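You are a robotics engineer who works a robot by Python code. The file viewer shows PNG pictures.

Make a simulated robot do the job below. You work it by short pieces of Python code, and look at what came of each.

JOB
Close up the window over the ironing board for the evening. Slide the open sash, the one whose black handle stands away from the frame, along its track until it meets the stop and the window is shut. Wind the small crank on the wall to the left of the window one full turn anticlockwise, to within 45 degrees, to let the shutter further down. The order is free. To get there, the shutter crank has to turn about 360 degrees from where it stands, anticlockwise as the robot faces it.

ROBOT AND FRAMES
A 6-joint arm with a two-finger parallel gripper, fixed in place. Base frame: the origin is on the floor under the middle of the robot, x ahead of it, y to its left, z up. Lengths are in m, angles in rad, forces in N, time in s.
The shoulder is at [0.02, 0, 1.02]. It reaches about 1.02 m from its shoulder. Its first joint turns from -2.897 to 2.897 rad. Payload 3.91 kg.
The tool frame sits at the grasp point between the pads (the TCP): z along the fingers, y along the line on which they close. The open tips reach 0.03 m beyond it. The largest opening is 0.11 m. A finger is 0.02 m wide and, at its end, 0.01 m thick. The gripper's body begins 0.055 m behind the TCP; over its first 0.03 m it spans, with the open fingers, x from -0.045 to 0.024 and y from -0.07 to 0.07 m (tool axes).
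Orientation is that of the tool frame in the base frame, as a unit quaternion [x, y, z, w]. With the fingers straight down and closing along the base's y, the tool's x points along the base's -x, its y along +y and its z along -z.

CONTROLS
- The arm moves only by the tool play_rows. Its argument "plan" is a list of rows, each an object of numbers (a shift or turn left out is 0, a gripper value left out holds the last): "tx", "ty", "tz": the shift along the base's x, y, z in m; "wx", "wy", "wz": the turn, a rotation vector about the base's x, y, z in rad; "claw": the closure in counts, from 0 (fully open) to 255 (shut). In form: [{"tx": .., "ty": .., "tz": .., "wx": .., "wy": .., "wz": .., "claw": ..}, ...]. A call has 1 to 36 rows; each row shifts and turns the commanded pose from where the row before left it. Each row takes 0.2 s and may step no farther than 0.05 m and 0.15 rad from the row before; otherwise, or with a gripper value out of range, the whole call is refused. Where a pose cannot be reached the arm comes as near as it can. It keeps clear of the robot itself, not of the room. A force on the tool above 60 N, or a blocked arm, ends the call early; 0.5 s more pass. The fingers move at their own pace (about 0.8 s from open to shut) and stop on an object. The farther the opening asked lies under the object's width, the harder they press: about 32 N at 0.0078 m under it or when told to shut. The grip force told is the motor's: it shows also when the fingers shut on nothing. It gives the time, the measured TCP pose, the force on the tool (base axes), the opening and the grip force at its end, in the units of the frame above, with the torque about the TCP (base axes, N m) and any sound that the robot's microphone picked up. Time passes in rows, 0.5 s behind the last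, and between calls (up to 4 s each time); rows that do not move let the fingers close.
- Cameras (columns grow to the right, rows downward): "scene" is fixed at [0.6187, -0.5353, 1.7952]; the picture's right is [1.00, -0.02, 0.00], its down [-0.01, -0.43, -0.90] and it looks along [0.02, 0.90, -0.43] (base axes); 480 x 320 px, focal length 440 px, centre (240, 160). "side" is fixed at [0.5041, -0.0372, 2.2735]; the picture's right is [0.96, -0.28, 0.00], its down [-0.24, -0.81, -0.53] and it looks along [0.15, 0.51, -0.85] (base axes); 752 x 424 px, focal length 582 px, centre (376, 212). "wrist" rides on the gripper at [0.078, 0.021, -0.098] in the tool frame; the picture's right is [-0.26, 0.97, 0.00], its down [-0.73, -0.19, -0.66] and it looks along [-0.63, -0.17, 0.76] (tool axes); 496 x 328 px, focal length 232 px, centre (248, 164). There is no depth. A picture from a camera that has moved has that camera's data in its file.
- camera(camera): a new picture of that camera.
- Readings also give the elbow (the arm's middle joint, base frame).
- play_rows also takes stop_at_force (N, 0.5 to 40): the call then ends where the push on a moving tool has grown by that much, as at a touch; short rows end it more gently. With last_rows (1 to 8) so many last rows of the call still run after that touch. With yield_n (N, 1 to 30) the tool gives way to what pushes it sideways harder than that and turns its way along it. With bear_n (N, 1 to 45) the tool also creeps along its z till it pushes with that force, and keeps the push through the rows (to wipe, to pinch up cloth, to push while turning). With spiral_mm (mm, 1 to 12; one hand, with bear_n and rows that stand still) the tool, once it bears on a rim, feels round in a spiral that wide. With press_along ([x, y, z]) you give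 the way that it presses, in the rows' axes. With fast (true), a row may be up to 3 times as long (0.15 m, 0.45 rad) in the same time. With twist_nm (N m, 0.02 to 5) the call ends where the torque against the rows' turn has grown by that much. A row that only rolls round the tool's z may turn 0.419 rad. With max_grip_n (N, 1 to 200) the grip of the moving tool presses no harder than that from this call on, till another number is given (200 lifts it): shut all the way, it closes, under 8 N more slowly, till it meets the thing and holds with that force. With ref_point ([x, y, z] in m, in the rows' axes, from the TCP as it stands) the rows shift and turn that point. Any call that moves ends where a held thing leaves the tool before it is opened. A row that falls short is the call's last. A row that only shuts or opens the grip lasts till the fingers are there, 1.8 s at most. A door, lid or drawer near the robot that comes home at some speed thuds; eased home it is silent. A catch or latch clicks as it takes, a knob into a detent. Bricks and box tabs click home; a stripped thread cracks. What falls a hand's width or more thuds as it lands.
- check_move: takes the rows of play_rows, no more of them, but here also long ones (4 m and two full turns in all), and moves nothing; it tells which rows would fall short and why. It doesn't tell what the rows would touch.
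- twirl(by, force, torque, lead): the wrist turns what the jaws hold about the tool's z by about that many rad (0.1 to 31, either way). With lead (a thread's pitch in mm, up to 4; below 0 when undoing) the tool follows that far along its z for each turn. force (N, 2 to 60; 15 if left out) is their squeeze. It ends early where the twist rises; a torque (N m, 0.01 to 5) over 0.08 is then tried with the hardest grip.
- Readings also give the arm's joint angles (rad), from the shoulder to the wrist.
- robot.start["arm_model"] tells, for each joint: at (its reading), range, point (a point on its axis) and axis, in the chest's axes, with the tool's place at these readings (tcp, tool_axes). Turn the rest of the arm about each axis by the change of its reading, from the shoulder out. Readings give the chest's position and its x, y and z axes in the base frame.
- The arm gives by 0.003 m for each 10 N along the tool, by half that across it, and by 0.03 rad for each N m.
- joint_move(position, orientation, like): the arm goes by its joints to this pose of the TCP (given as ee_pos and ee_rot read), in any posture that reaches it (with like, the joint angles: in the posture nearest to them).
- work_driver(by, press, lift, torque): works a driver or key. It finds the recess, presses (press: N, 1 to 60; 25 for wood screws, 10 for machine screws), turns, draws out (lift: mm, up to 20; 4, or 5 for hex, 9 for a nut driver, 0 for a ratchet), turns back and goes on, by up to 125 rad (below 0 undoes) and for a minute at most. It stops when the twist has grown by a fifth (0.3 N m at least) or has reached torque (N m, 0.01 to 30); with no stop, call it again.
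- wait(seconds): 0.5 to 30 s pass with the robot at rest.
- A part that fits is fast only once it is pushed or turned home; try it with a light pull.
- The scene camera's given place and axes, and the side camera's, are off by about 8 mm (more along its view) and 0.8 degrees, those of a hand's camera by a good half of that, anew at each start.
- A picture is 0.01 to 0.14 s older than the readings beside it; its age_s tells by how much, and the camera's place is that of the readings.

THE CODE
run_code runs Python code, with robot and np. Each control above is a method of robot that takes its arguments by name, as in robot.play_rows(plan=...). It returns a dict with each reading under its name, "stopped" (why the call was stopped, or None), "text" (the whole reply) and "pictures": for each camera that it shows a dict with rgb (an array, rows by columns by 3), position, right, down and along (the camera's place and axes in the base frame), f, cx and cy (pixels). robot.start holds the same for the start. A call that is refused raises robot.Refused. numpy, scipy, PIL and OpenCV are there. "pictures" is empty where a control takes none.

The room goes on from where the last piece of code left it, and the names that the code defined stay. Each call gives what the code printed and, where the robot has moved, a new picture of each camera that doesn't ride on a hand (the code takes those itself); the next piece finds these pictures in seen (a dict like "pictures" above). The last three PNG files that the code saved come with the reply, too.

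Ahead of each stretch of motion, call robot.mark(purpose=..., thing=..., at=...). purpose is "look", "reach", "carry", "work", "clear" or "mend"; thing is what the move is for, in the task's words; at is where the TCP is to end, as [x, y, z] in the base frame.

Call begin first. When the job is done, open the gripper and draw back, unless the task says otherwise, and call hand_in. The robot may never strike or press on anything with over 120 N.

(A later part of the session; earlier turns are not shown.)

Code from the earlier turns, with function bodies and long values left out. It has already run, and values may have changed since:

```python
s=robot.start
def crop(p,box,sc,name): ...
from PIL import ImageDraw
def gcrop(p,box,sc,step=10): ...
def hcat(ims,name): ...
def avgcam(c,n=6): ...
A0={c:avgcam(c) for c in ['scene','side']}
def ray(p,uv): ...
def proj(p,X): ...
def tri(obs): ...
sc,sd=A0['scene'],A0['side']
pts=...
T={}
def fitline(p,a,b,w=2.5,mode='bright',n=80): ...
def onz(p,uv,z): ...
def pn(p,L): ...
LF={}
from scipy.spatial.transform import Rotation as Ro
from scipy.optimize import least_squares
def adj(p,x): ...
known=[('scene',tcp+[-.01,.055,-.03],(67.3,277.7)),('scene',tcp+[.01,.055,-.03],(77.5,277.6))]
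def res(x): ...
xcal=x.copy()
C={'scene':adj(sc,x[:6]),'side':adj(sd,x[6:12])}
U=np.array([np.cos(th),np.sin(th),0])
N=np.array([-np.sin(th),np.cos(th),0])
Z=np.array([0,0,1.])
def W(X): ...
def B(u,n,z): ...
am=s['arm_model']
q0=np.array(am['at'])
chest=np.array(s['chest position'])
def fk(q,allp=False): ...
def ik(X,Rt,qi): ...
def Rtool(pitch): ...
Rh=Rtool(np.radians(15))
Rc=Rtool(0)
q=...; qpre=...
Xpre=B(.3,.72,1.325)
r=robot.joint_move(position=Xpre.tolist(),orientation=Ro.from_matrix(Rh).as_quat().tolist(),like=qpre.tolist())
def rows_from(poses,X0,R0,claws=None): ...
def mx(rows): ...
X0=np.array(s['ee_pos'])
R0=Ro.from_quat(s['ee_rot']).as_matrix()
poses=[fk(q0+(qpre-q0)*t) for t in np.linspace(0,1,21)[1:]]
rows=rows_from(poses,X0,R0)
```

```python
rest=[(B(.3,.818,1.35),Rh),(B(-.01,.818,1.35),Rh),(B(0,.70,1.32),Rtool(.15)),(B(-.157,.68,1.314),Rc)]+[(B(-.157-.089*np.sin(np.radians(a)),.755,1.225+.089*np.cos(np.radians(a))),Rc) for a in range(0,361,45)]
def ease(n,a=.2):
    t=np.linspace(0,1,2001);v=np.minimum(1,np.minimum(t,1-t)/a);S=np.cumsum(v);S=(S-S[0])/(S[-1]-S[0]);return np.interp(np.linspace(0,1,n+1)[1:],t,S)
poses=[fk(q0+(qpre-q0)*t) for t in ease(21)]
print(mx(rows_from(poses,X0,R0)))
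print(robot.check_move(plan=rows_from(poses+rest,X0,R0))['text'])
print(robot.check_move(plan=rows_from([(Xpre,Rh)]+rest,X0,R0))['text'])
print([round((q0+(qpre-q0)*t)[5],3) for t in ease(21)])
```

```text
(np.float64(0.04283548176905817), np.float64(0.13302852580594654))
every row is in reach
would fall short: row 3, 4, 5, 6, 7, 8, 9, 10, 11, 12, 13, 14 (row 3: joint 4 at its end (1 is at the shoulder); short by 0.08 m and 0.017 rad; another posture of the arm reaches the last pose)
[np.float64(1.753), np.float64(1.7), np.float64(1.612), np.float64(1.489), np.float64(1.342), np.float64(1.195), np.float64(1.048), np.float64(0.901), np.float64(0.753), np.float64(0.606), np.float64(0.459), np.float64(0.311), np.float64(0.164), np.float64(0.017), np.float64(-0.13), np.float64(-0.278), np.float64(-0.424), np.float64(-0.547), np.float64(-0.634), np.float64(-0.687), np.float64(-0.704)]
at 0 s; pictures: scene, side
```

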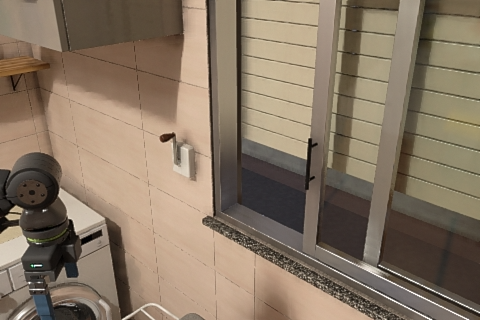

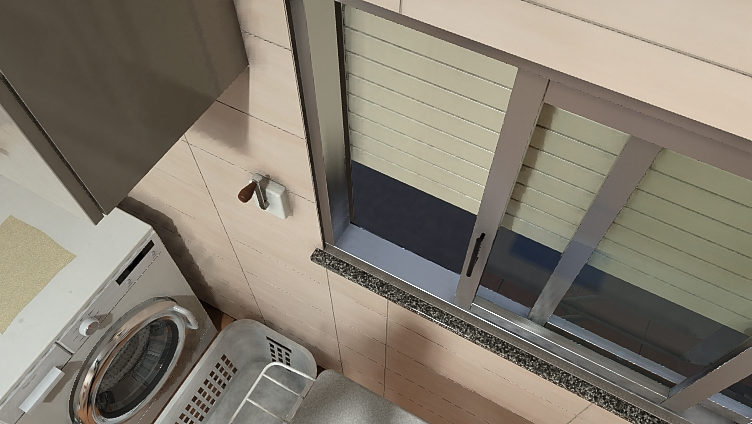

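```python
best=max([(np.abs([(q0+(qpre-q0)*t)[5] for t in ease(n,a)]).min(),n,a) for n in(20,21,22) for a in(.15,.18,.2,.22)]);print(best)
ts=ease(best[1],best[2])
poses=[fk(q0+(qpre-q0)*t) for t in ts]
rows=rows_from(poses,X0,R0,claws=[None]*(len(ts)-7)+[160]*7);print(mx(rows))
chk=robot.check_move(plan=rows_from(poses+rest,X0,R0))['text'];print(chk)
assert chk.startswith('every')
robot.mark(purpose='reach',thing='black handle of the open sash',at=B(.3,.818,1.35).tolist())
r=robot.play_rows(plan=rows);print(r['text']);r1=r
Xc,Rcmd=poses[-1]
w1=avgcam('wrist');print({a:b for a,b in w1.items() if a!='rgb'})
def show(p,box,S,marks,name=None,step=10):
    im=gcrop(p,box,S,step);d=ImageDraw.Draw(im)
    for X in marks:
        a,b=(proj(p,X)-box[:2])*S;d.ellipse([a-3,b-3,a+3,b+3],outline=(255,0,0))
    if name:im.save(name)
    return im
show(w1,(0,0,496,328),3,[T[k] for k in('h_top','h_bot','post_top_root','post_bot_root')],'a.png',20)
```

```text
(np.float64(0.07117745001383757), 20, 0.18)
(np.float64(0.0436068232574812), np.float64(0.1361015386042246))
every row is in reach
time: 4.5
ee_pos: [0.7193, 0.3009, 1.3238]
ee_rot: [-0.234, 0.563, 0.305, 0.732]
wrist_force: [-0.1, 0.1, 0.3]
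wrist_torque: [0.01, 0.0, 0.05]
gripper_width: 0.0408
finger_force: 0.1
joint angles: [-0.278, 0.562, 0.0, 1.236, -0.819, -0.703, 0.829]
elbow: [0.2108, 0.0548, 1.3892]
joints allow a turn about the tool's z of: [2.094, -3.84]
chest position: [-0.0, -0.0002, 1.0206]
chest axes: [[1.0, 0.0, 0.0], [0.0, 1.0, 0.0], [0.0, 0.0, 1.0]]
{'position': array([0.6522, 0.2627, 1.2232]), 'right': array([-0.7326,  0.6337,  0.2483]), 'down': array([-0.4411, -0.72  ,  0.5358]), 'along': array([0.5184, 0.283 , 0.807 ]), 'f': 231.7, 'cx': 248.0, 'cy': 164.0, 'age_s': 0.023}
at 4 s; pictures: scene, side, a.png
```

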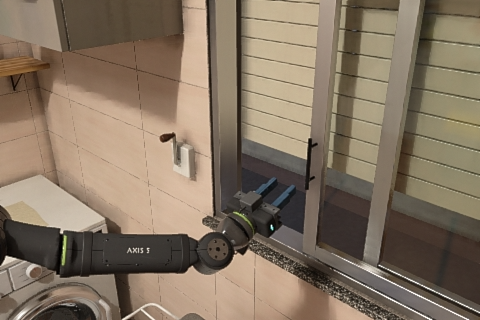

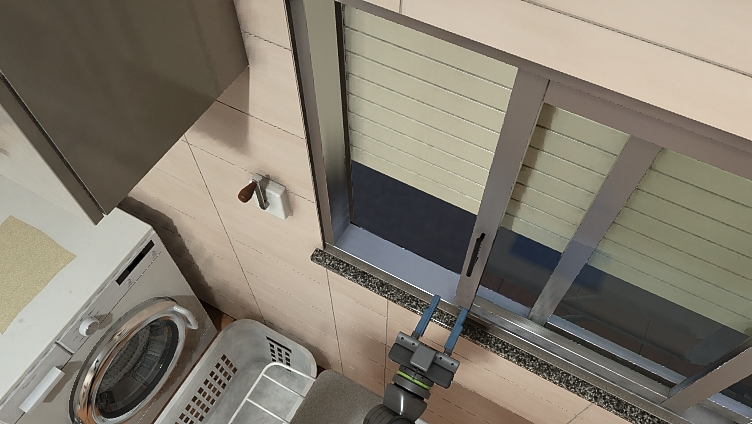

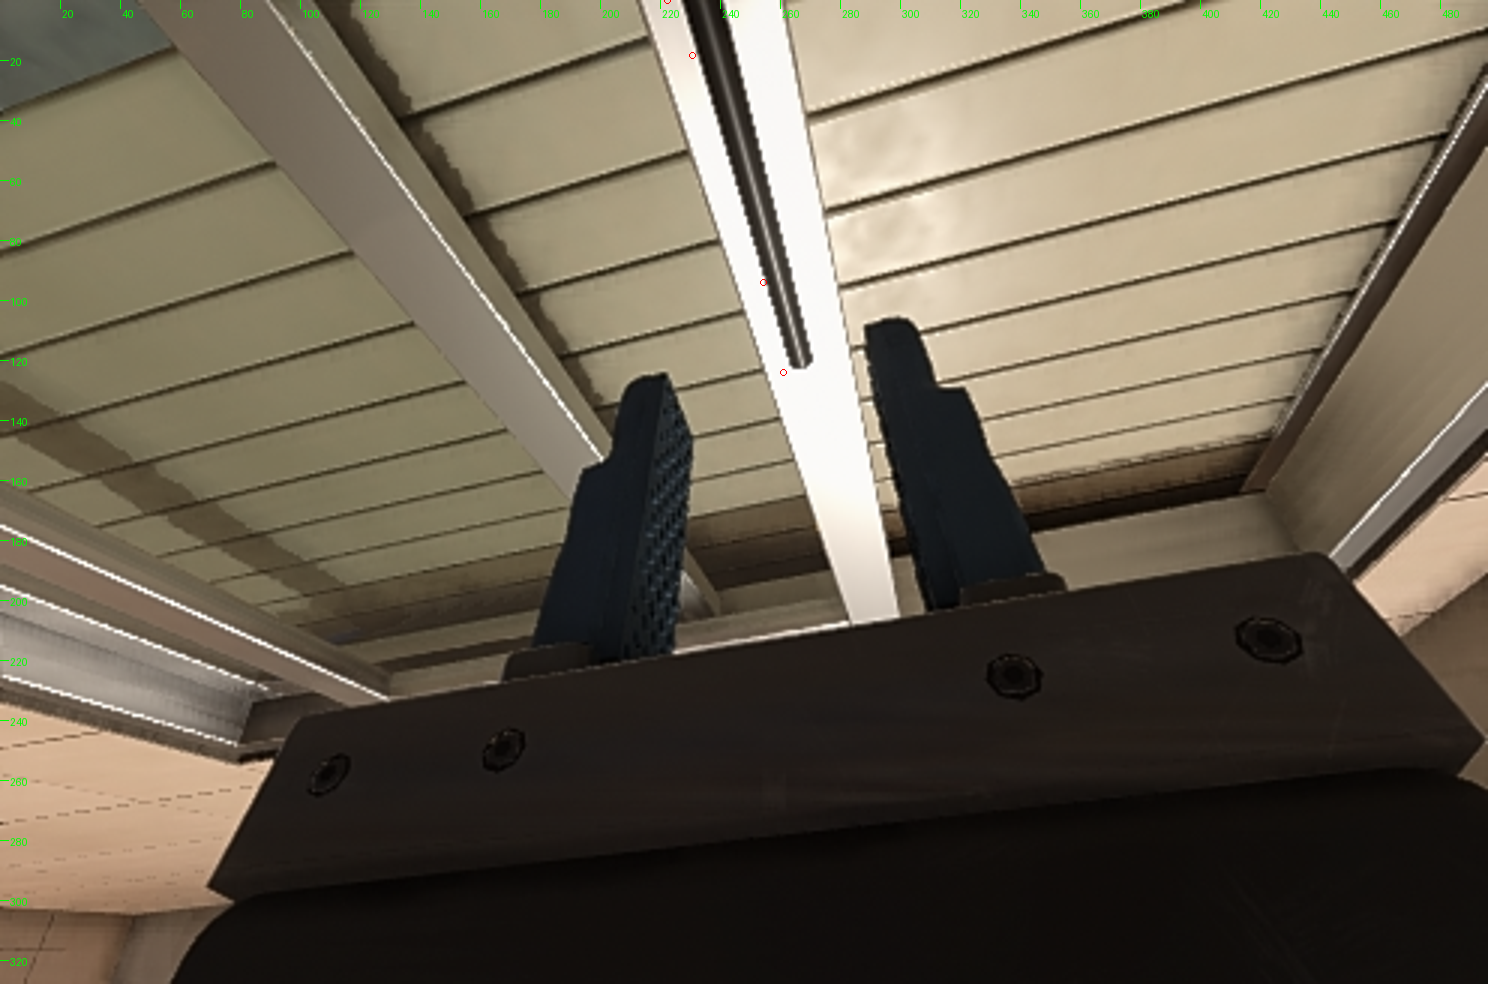

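```python
A1={c:avgcam(c) for c in['scene','side']}
def cal(p,c,x=None):
    x=xcal if x is None else x
    return adj(p,x[:6] if c=='scene' else x[6:12])
def tp(r,v):return np.array(r['ee_pos'])+Ro.from_quat(r['ee_rot']).as_matrix()@np.array(v)
h=r1['gripper_width']/2
loc=[(x_,y_,.03) for y_ in(-h,h) for x_ in(-.01,.01)]
tips=[tp(r1,v) for v in loc]
for v,X in zip(loc,tips):print(v,proj(C['scene'],X),proj(C['side'],X),proj(w1,X))
hcat([show(cal(A1['scene'],'scene'),(255,165,305,215),14,tips),show(cal(A1['side'],'side'),(422,285,472,335),14,tips)],'a.png')
show(w1,(195,90,325,175),10,tips,'b.png')
```

```text
(-0.01, -0.0204, 0.03) [291.6536 185.1082] [461.7955 306.3379] [223.0408 147.0485]
(0.01, -0.0204, 0.03) [292.6643 192.039 ] [461.6377 308.3378] [212.772  122.5152]
(-0.01, 0.0204, 0.03) [277.0294 179.2048] [440.3224 295.7464] [281.9003 134.257 ]
(0.01, 0.0204, 0.03) [278.1842 186.0271] [440.557  297.9186] [276.4776 107.3586]
at 4 s; pictures: a.png, b.png
```

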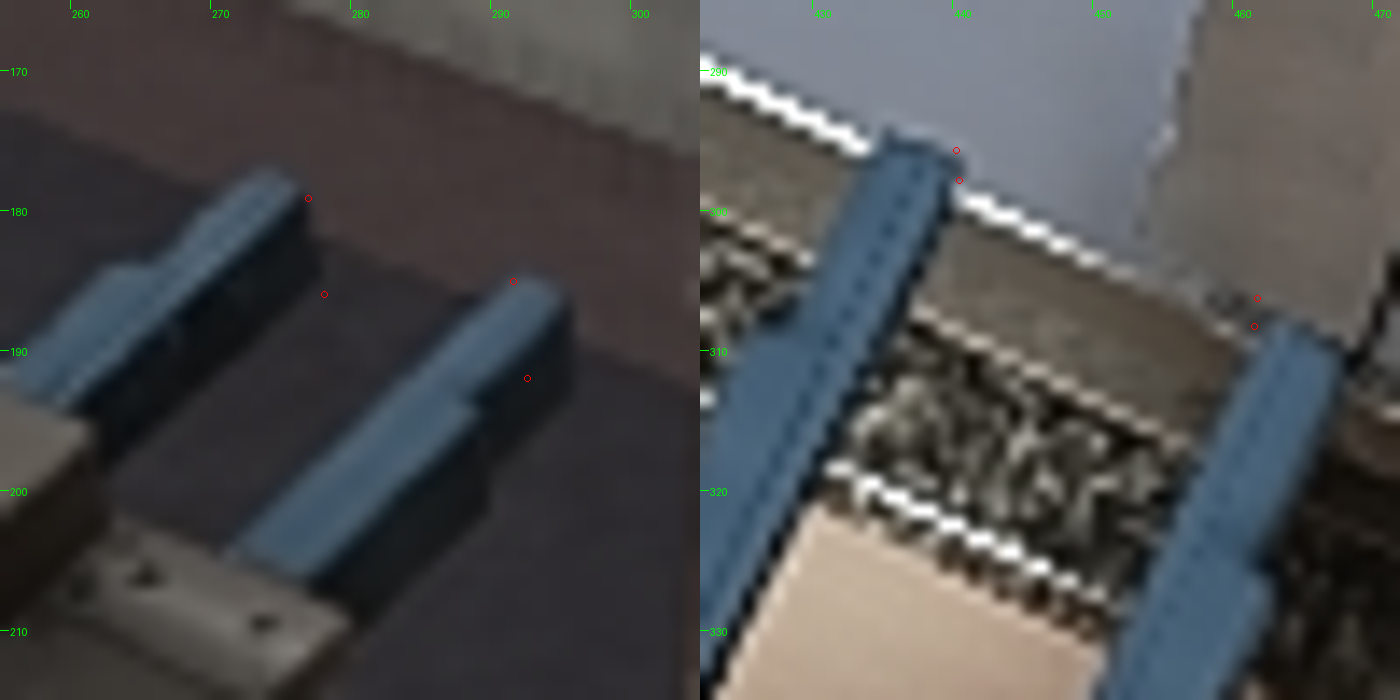

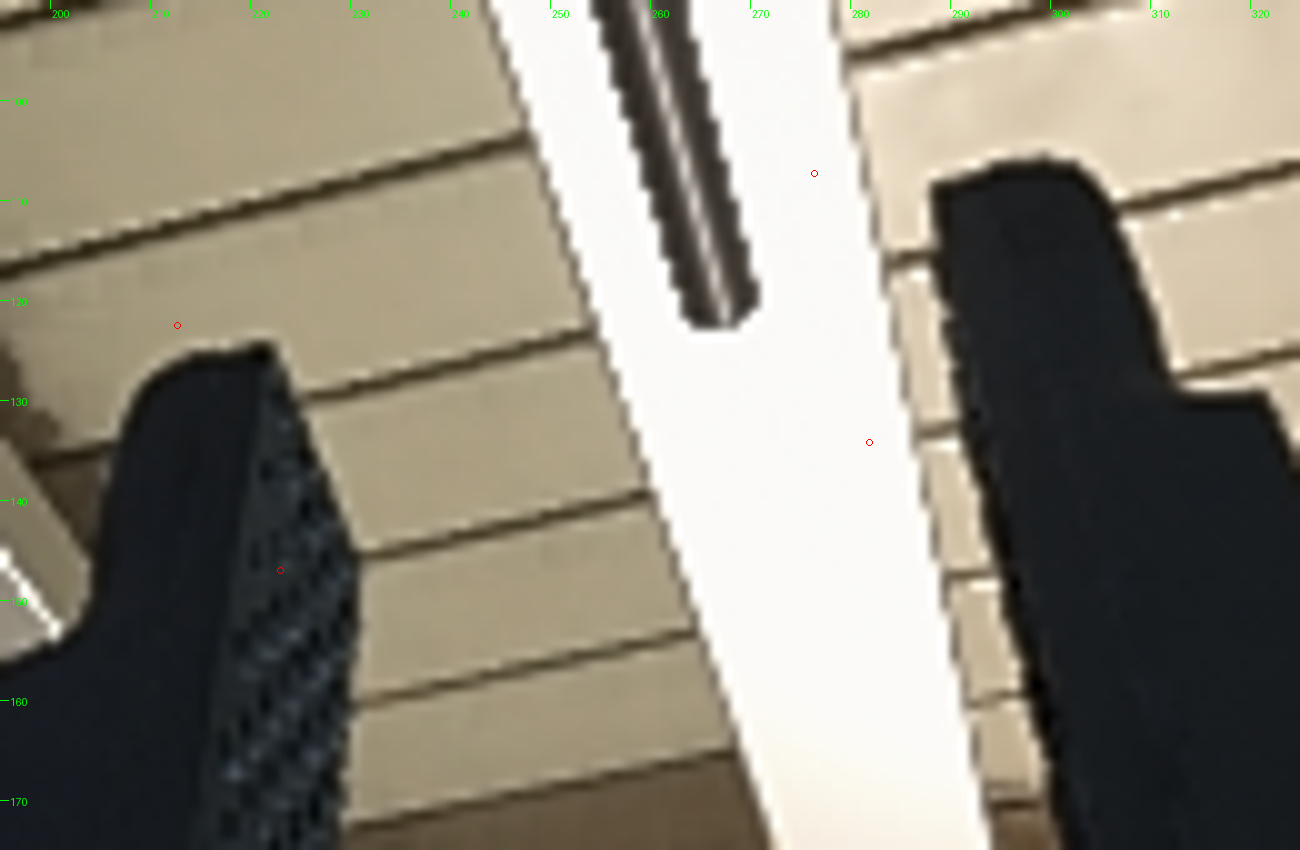

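```python
known+= [('scene',tips[2],(276.8,179.0)),('scene',tips[3],(277.8,185.3)),('scene',tips[0],(291.9,184.6)),('side',tips[2],(440.3,296.3)),('side',tips[0],(462.8,307.2))]
def recal():
    global xcal,C
    sol=least_squares(res,xcal);xcal=sol.x;C={'scene':adj(sc,xcal[:6]),'side':adj(sd,xcal[6:12])}
    print('wall',np.degrees(xcal[12]),sol.cost)
    for k,(a,b) in pts.items():T[k]=tri([(C['scene'],a),(C['side'],b)])[0]
recal()
for k in('h_top','h_bot','post_top_root','post_bot_root','jamb_in_bot','sash_bl','knob_ball'):print(k,W(T[k]))
H=W((T['h_top']+T['h_bot'])/2)
assert abs(H[0]-.3)<.004 and abs(H[1]-.834)<.005
Xg=B(H[0],H[1]-.0155,H[2]-.004)
Xc=np.array(r1['ee_pos'])
poses=[(Xc+(Xg-Xc)*t,Rh) for t in ease(7,.35)]
rows=rows_from(poses,Xc,Rh)
robot.mark(purpose='reach',thing='black handle of the open sash',at=Xg.tolist())
r=robot.play_rows(plan=rows+[{'claw':255}]);print(r['text']);r2=r
print(W(np.array(r['ee_pos'])),W(np.array(r['wrist_force'])))
w2=avgcam('wrist',3)
show(w2,(0,0,496,328),3,[],'a.png',20)
A2={c:avgcam(c,3) for c in['scene','side']}
hcat([gcrop(A2['scene'],(270,130,340,200),10),gcrop(A2['side'],(435,222,505,292),10)],'b.png')
```

```text
wall -44.85137421137736 9.450463543467212
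h_top [0.2986 0.8369 1.4168]
h_bot [0.2995 0.8362 1.2862]
post_top_root [0.2992 0.8641 1.3949]
post_bot_root [0.3004 0.862  1.3099]
jamb_in_bot [-0.0259  0.8625  1.0742]
sash_bl [0.2827 0.865  1.0837]
knob_ball [-0.1609  0.7685  1.3099]
time: 7.0
ee_pos: [0.7903, 0.3721, 1.3476]
ee_rot: [-0.233, 0.563, 0.305, 0.732]
wrist_force: [0.8, 0.9, 0.1]
wrist_torque: [-0.03, -0.03, 0.0]
gripper_width: 0.0097
finger_force: 32.6
joint angles: [-0.351, 0.777, 0.0, 0.831, -0.955, -0.524, 1.005]
elbow: [0.276, 0.0944, 1.341]
joints allow a turn about the tool's z of: [1.92, -4.014]
chest position: [-0.0, -0.0002, 1.0206]
chest axes: [[1.0, 0.0, 0.0], [0.0, 1.0, 0.0], [0.0, 0.0, 1.0]]
[0.2991 0.8207 1.3476] [-0.0658  1.2024  0.1   ]
at 7 s; pictures: scene, side, a.png, b.png
```

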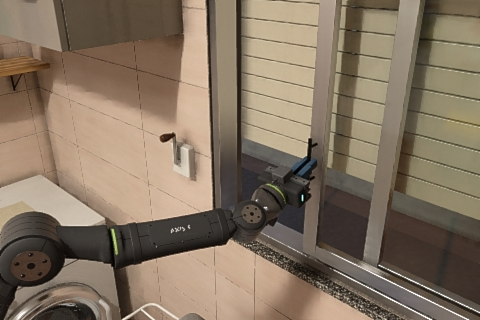

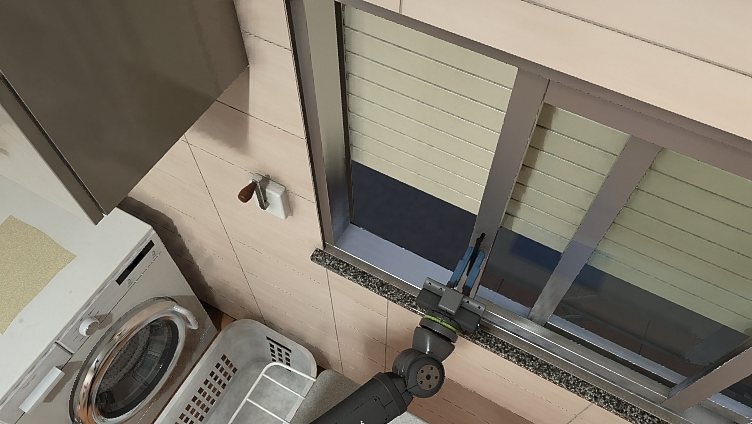

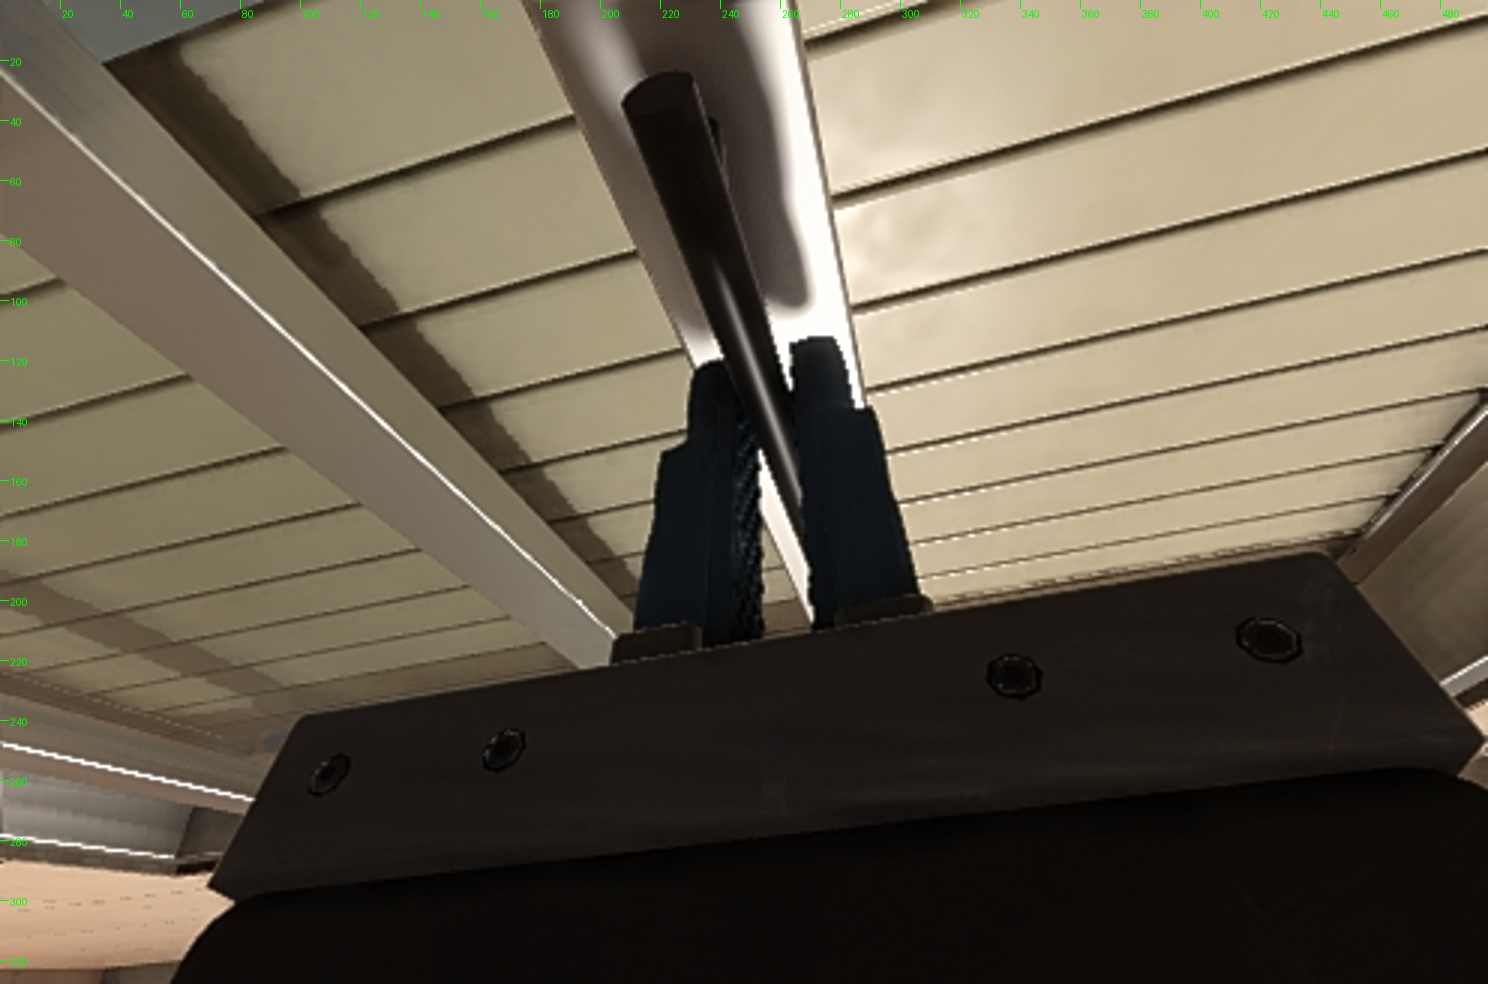

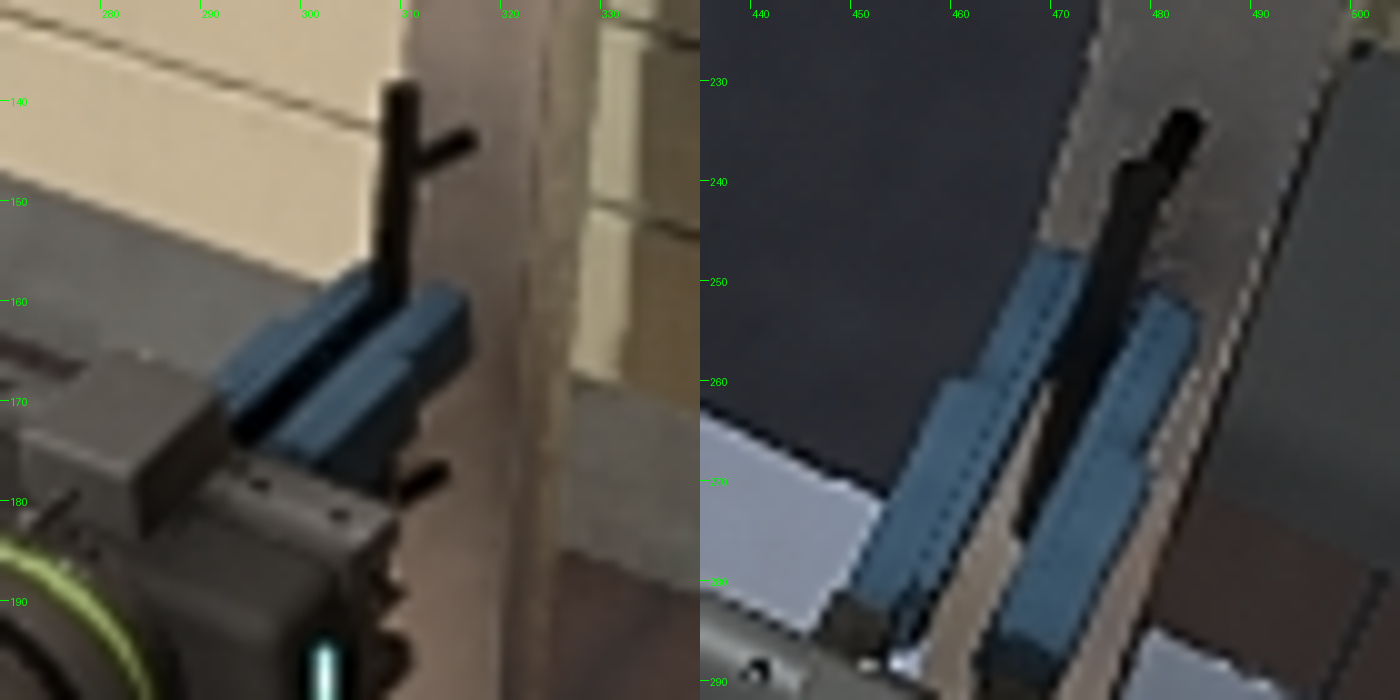

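```python
def onn(p,uv,n):
    o,d=ray(p,uv);return o+d*(n-o@N)/(d@N)
e1=W(onn(C['side'],LF['side'][4][1][1],.864));e2=W(onn(C['scene'],LF['scene'][4][1][1],.864));print(e1,e2)
travel=(e1[0]+e2[0])/2-W(T['jamb_in_bot'])[0];print('travel',travel)
assert .29<travel<.315
Ut=np.array([np.cos(xcal[12]),np.sin(xcal[12]),0])
Xc=np.array(r2['ee_pos'])
robot.mark(purpose='work',thing='open sash, by its black handle',at=(Xc-Ut*travel).tolist())
poses=[(Xc-Ut*(travel-.02)*t,Rh) for t in ease(18,.25)]
rows=rows_from(poses,Xc,Rh);print(mx(rows))
r=robot.play_rows(plan=rows);print(r['text']);r3=r
print(W(np.array(r['ee_pos'])),W(np.array(r['wrist_force'])))
w3=avgcam('wrist',3)
show(w3,(0,0,496,328),3,[],'a.png',20)
```

```text
[0.2798 0.864  1.2287] [0.2809 0.864  1.4252]
travel 0.30620876231729943
(np.float64(0.021200649060540772), np.float64(0.0))
time: 11.0
ee_pos: [0.5902, 0.5725, 1.3479]
ee_rot: [-0.231, 0.564, 0.302, 0.734]
wrist_force: [9.1, -1.8, 0.9]
wrist_torque: [-0.01, -0.03, -0.25]
gripper_width: 0.0097
finger_force: 32.1
joint angles: [-0.791, 0.613, 0.0, 1.096, 0.028, -0.4, -0.026]
elbow: [0.1719, 0.1532, 1.383]
joints allow a turn about the tool's z of: [2.967, -2.967]
chest position: [0.0003, -0.0003, 1.0206]
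chest axes: [[1.0, 0.0, -0.0004], [0.0, 1.0, 0.0001], [0.0004, -0.0001, 1.0]]
[0.0159 0.8221 1.3479] [7.7286 5.1302 0.9   ]
at 11 s; pictures: scene, side, a.png
```

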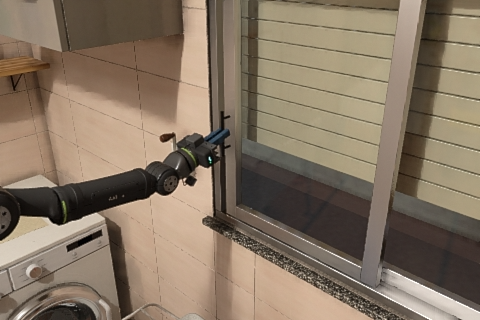

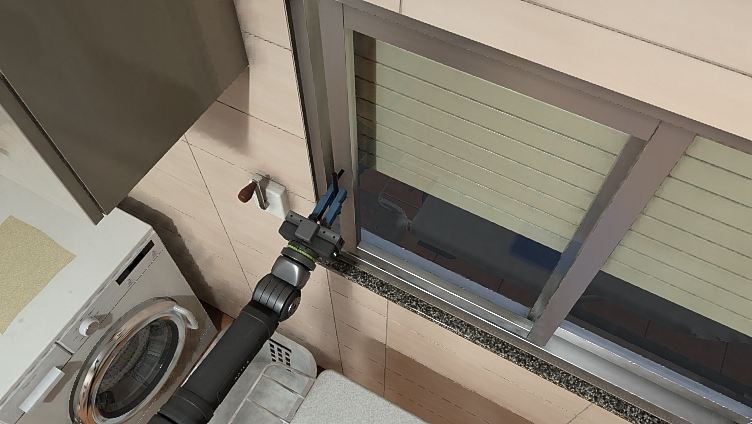

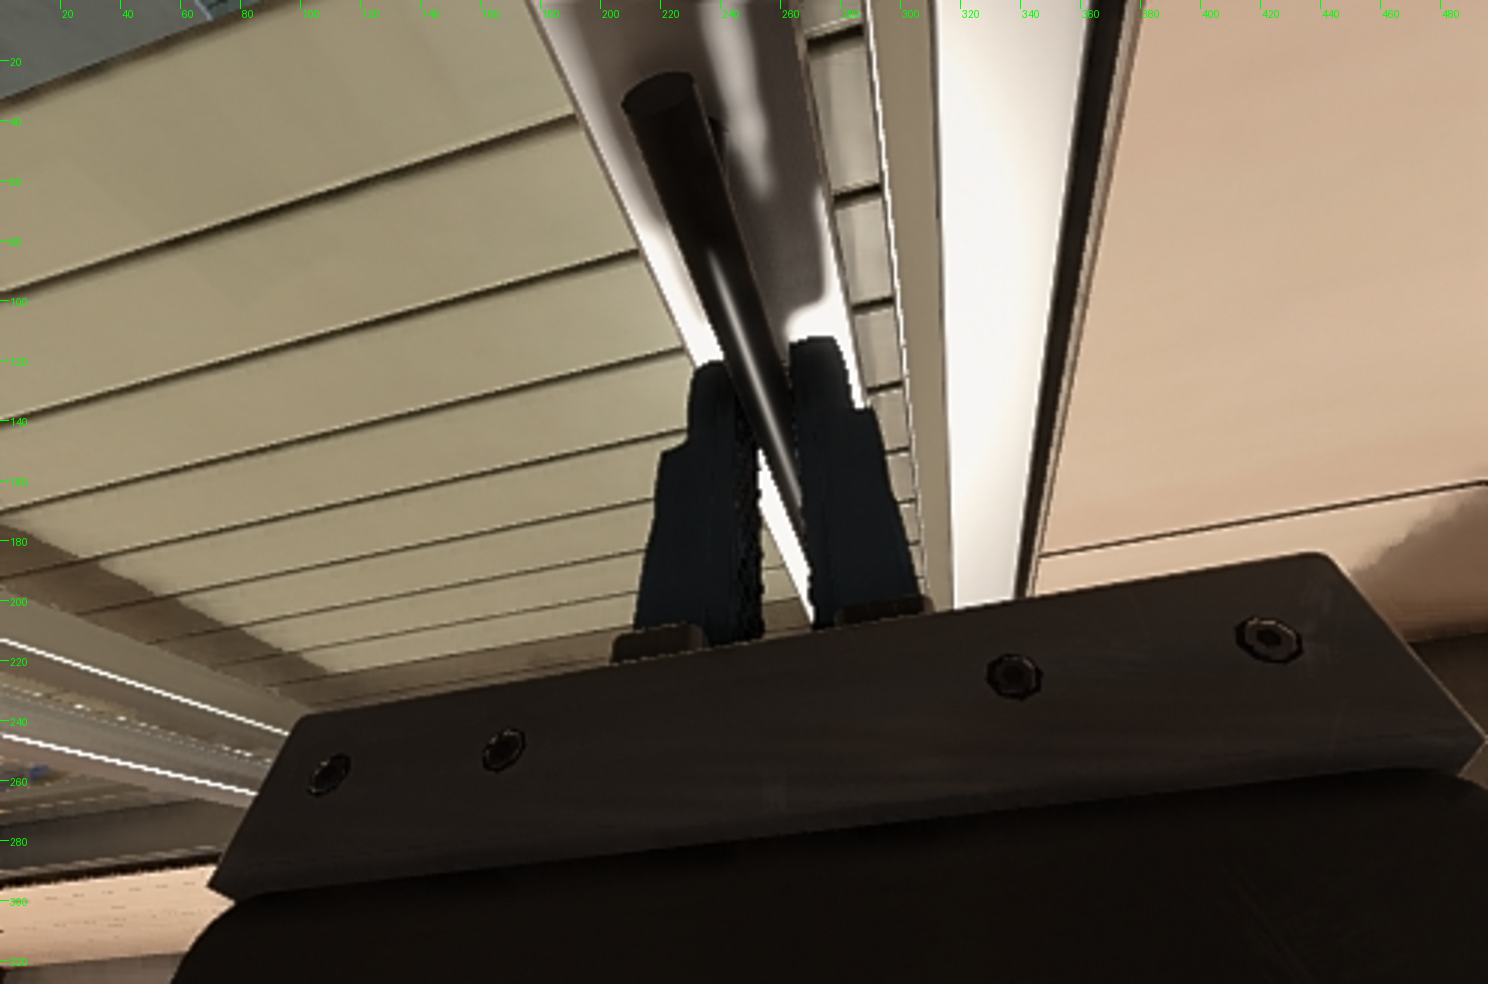

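```python
dv=-U+N*0.009;dv/=np.linalg.norm(dv)
Xc=np.array(r3['ee_pos'])
robot.mark(purpose='work',thing='open sash, by its black handle',at=(Xc+dv*.023).tolist())
rows=rows_from([(Xc+dv*.003*(i+1),Rh) for i in range(12)],Xc,Rh)
r=robot.play_rows(plan=rows,stop_at_force=10);print(r['text']);r4=r
print(W(np.array(r['ee_pos'])),W(np.array(r['wrist_force'])))
w4=avgcam('wrist',3)
show(w4,(0,0,496,328),3,[],'a.png',20)
```

```text
time: 13.2
ee_pos: [0.5774, 0.5839, 1.3476]
ee_rot: [-0.232, 0.564, 0.302, 0.732]
wrist_force: [2.6, 1.6, -0.6]
wrist_torque: [0.05, -0.02, -0.01]
gripper_width: 0.0097
finger_force: 32.0
joint angles: [-0.817, 0.614, 0.0, 1.096, 0.086, -0.4, -0.086]
elbow: [0.1649, 0.1573, 1.3811]
joints allow a turn about the tool's z of: [2.967, -2.967]
chest position: [0.0001, -0.0002, 1.0206]
chest axes: [[1.0, 0.0, -0.0001], [0.0, 1.0, 0.0], [0.0001, 0.0, 1.0]]
heard: thud
stopped in row 9: the force on the tool changed by as much as was asked; the commanded pose now lies on the row's line, as far along as the tool got
[-0.0012  0.8212  1.3476] [ 0.7193  2.9669 -0.6   ]
at 13 s; pictures: scene, side, a.png
```

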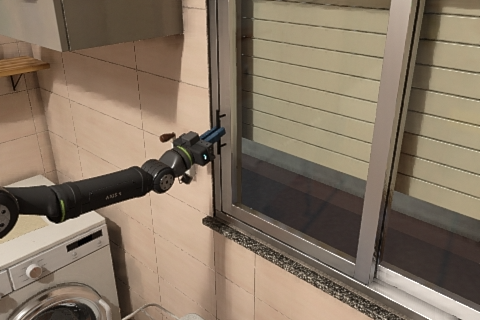

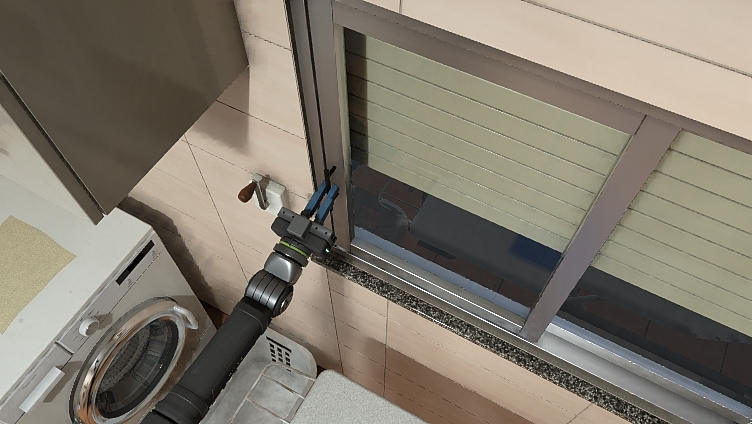

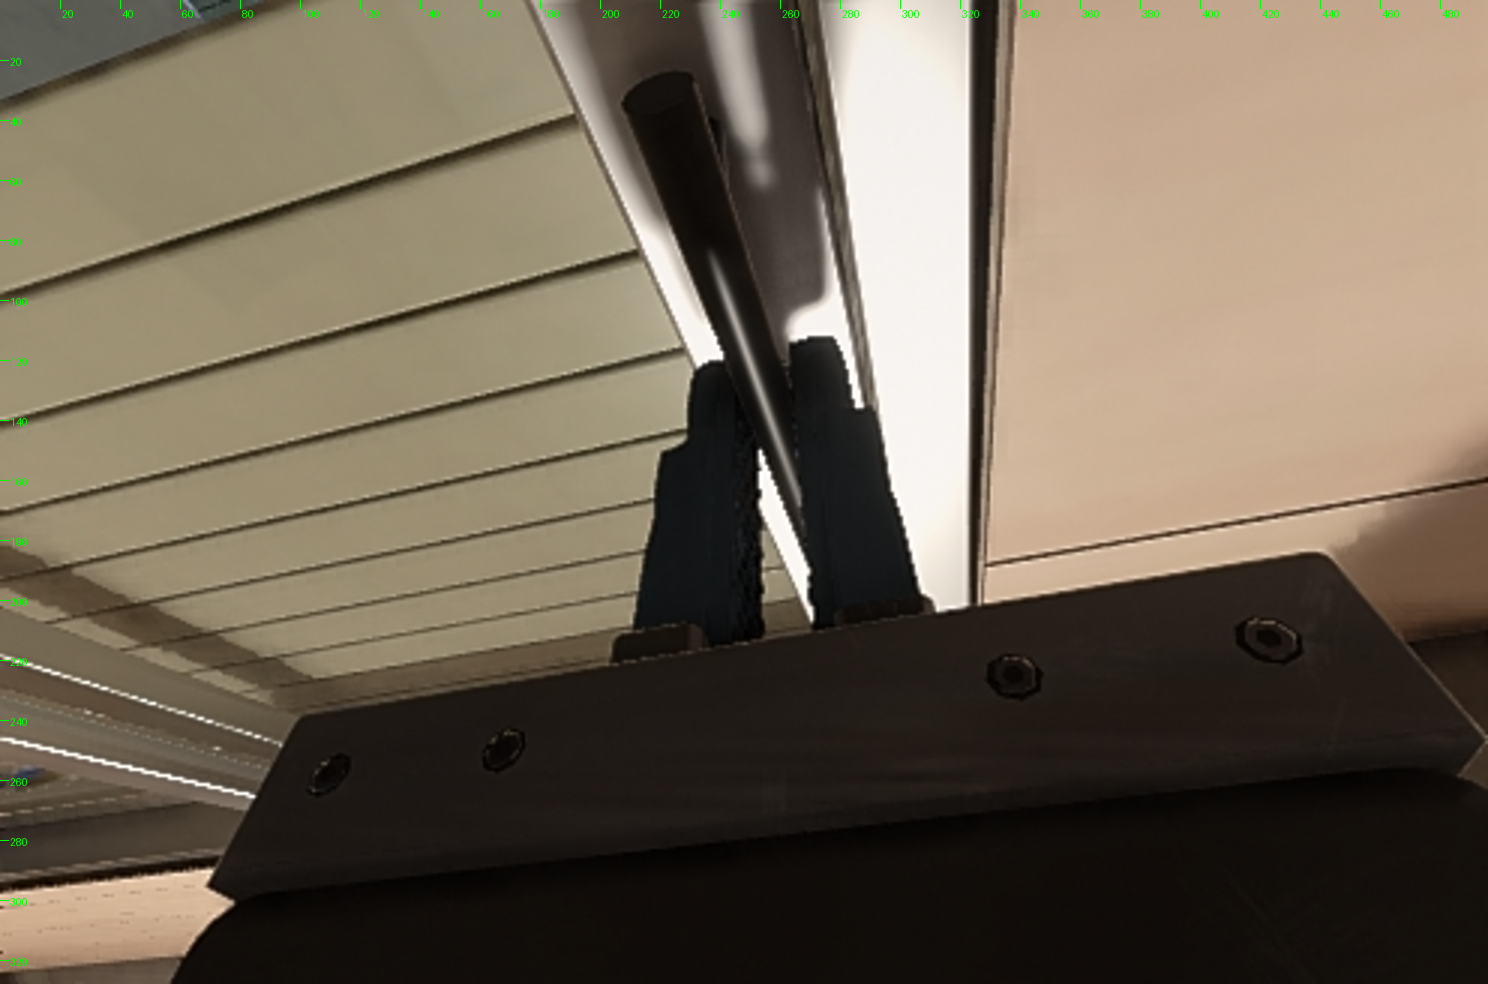

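```python
A4={c:avgcam(c) for c in['scene','side']}
h=r4['gripper_width']/2
tips4=[tp(r4,(x_,y_,.03)) for y_ in(-h,h) for x_ in(-.01,.01)]
hcat([show(cal(A4['scene'],'scene'),(150,95,260,235),7,tips4),show(cal(A4['side'],'side'),(265,130,375,270),7,tips4)],'a.png')
hcat([gcrop(A4['scene'],(330,190,440,320),7),gcrop(A4['side'],(490,240,600,370),7)],'b.png')
for k in pts:print(k,W(T[k]))
def en(p,g=.6):
    q=dict(p);q['rgb']=((p['rgb']/255.)**g*255).astype(np.uint8);return q
hcat([gcrop(en(A0['scene']),(155,128,199,182),16,5),gcrop(en(A0['side']),(234,170,290,224),16,5)],'c.png')
```

```text
knob_ball [-0.1609  0.7685  1.3099]
knob_root [-0.1585  0.802   1.313 ]
arm_bottom [-0.1603  0.806   1.2133]
box_tr_front [-0.1187  0.8237  1.2707]
box_br_front [-0.1191  0.8219  1.1769]
box_tr_back [-0.1221  0.8471  1.269 ]
box_tl_front [-0.1975  0.8231  1.2673]
h_top [0.2986 0.8369 1.4168]
h_bot [0.2995 0.8362 1.2862]
post_top_root [0.2992 0.8641 1.3949]
post_bot_root [0.3004 0.862  1.3099]
sill_l_back [-0.0684  0.848   1.0492]
sill_l_front [-0.0703  0.8233  1.046 ]
jamb_in_bot [-0.0259  0.8625  1.0742]
jamb_out_bot [-0.0225  0.9313  1.0791]
frame_bl [-0.0491  0.8519  1.0509]
sash_bl [0.2827 0.865  1.0837]
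cab_corner [-0.1402  0.848   1.6012]
cab_front [-0.1428  0.5021  1.6028]
at 13 s; pictures: a.png, b.png, c.png
```

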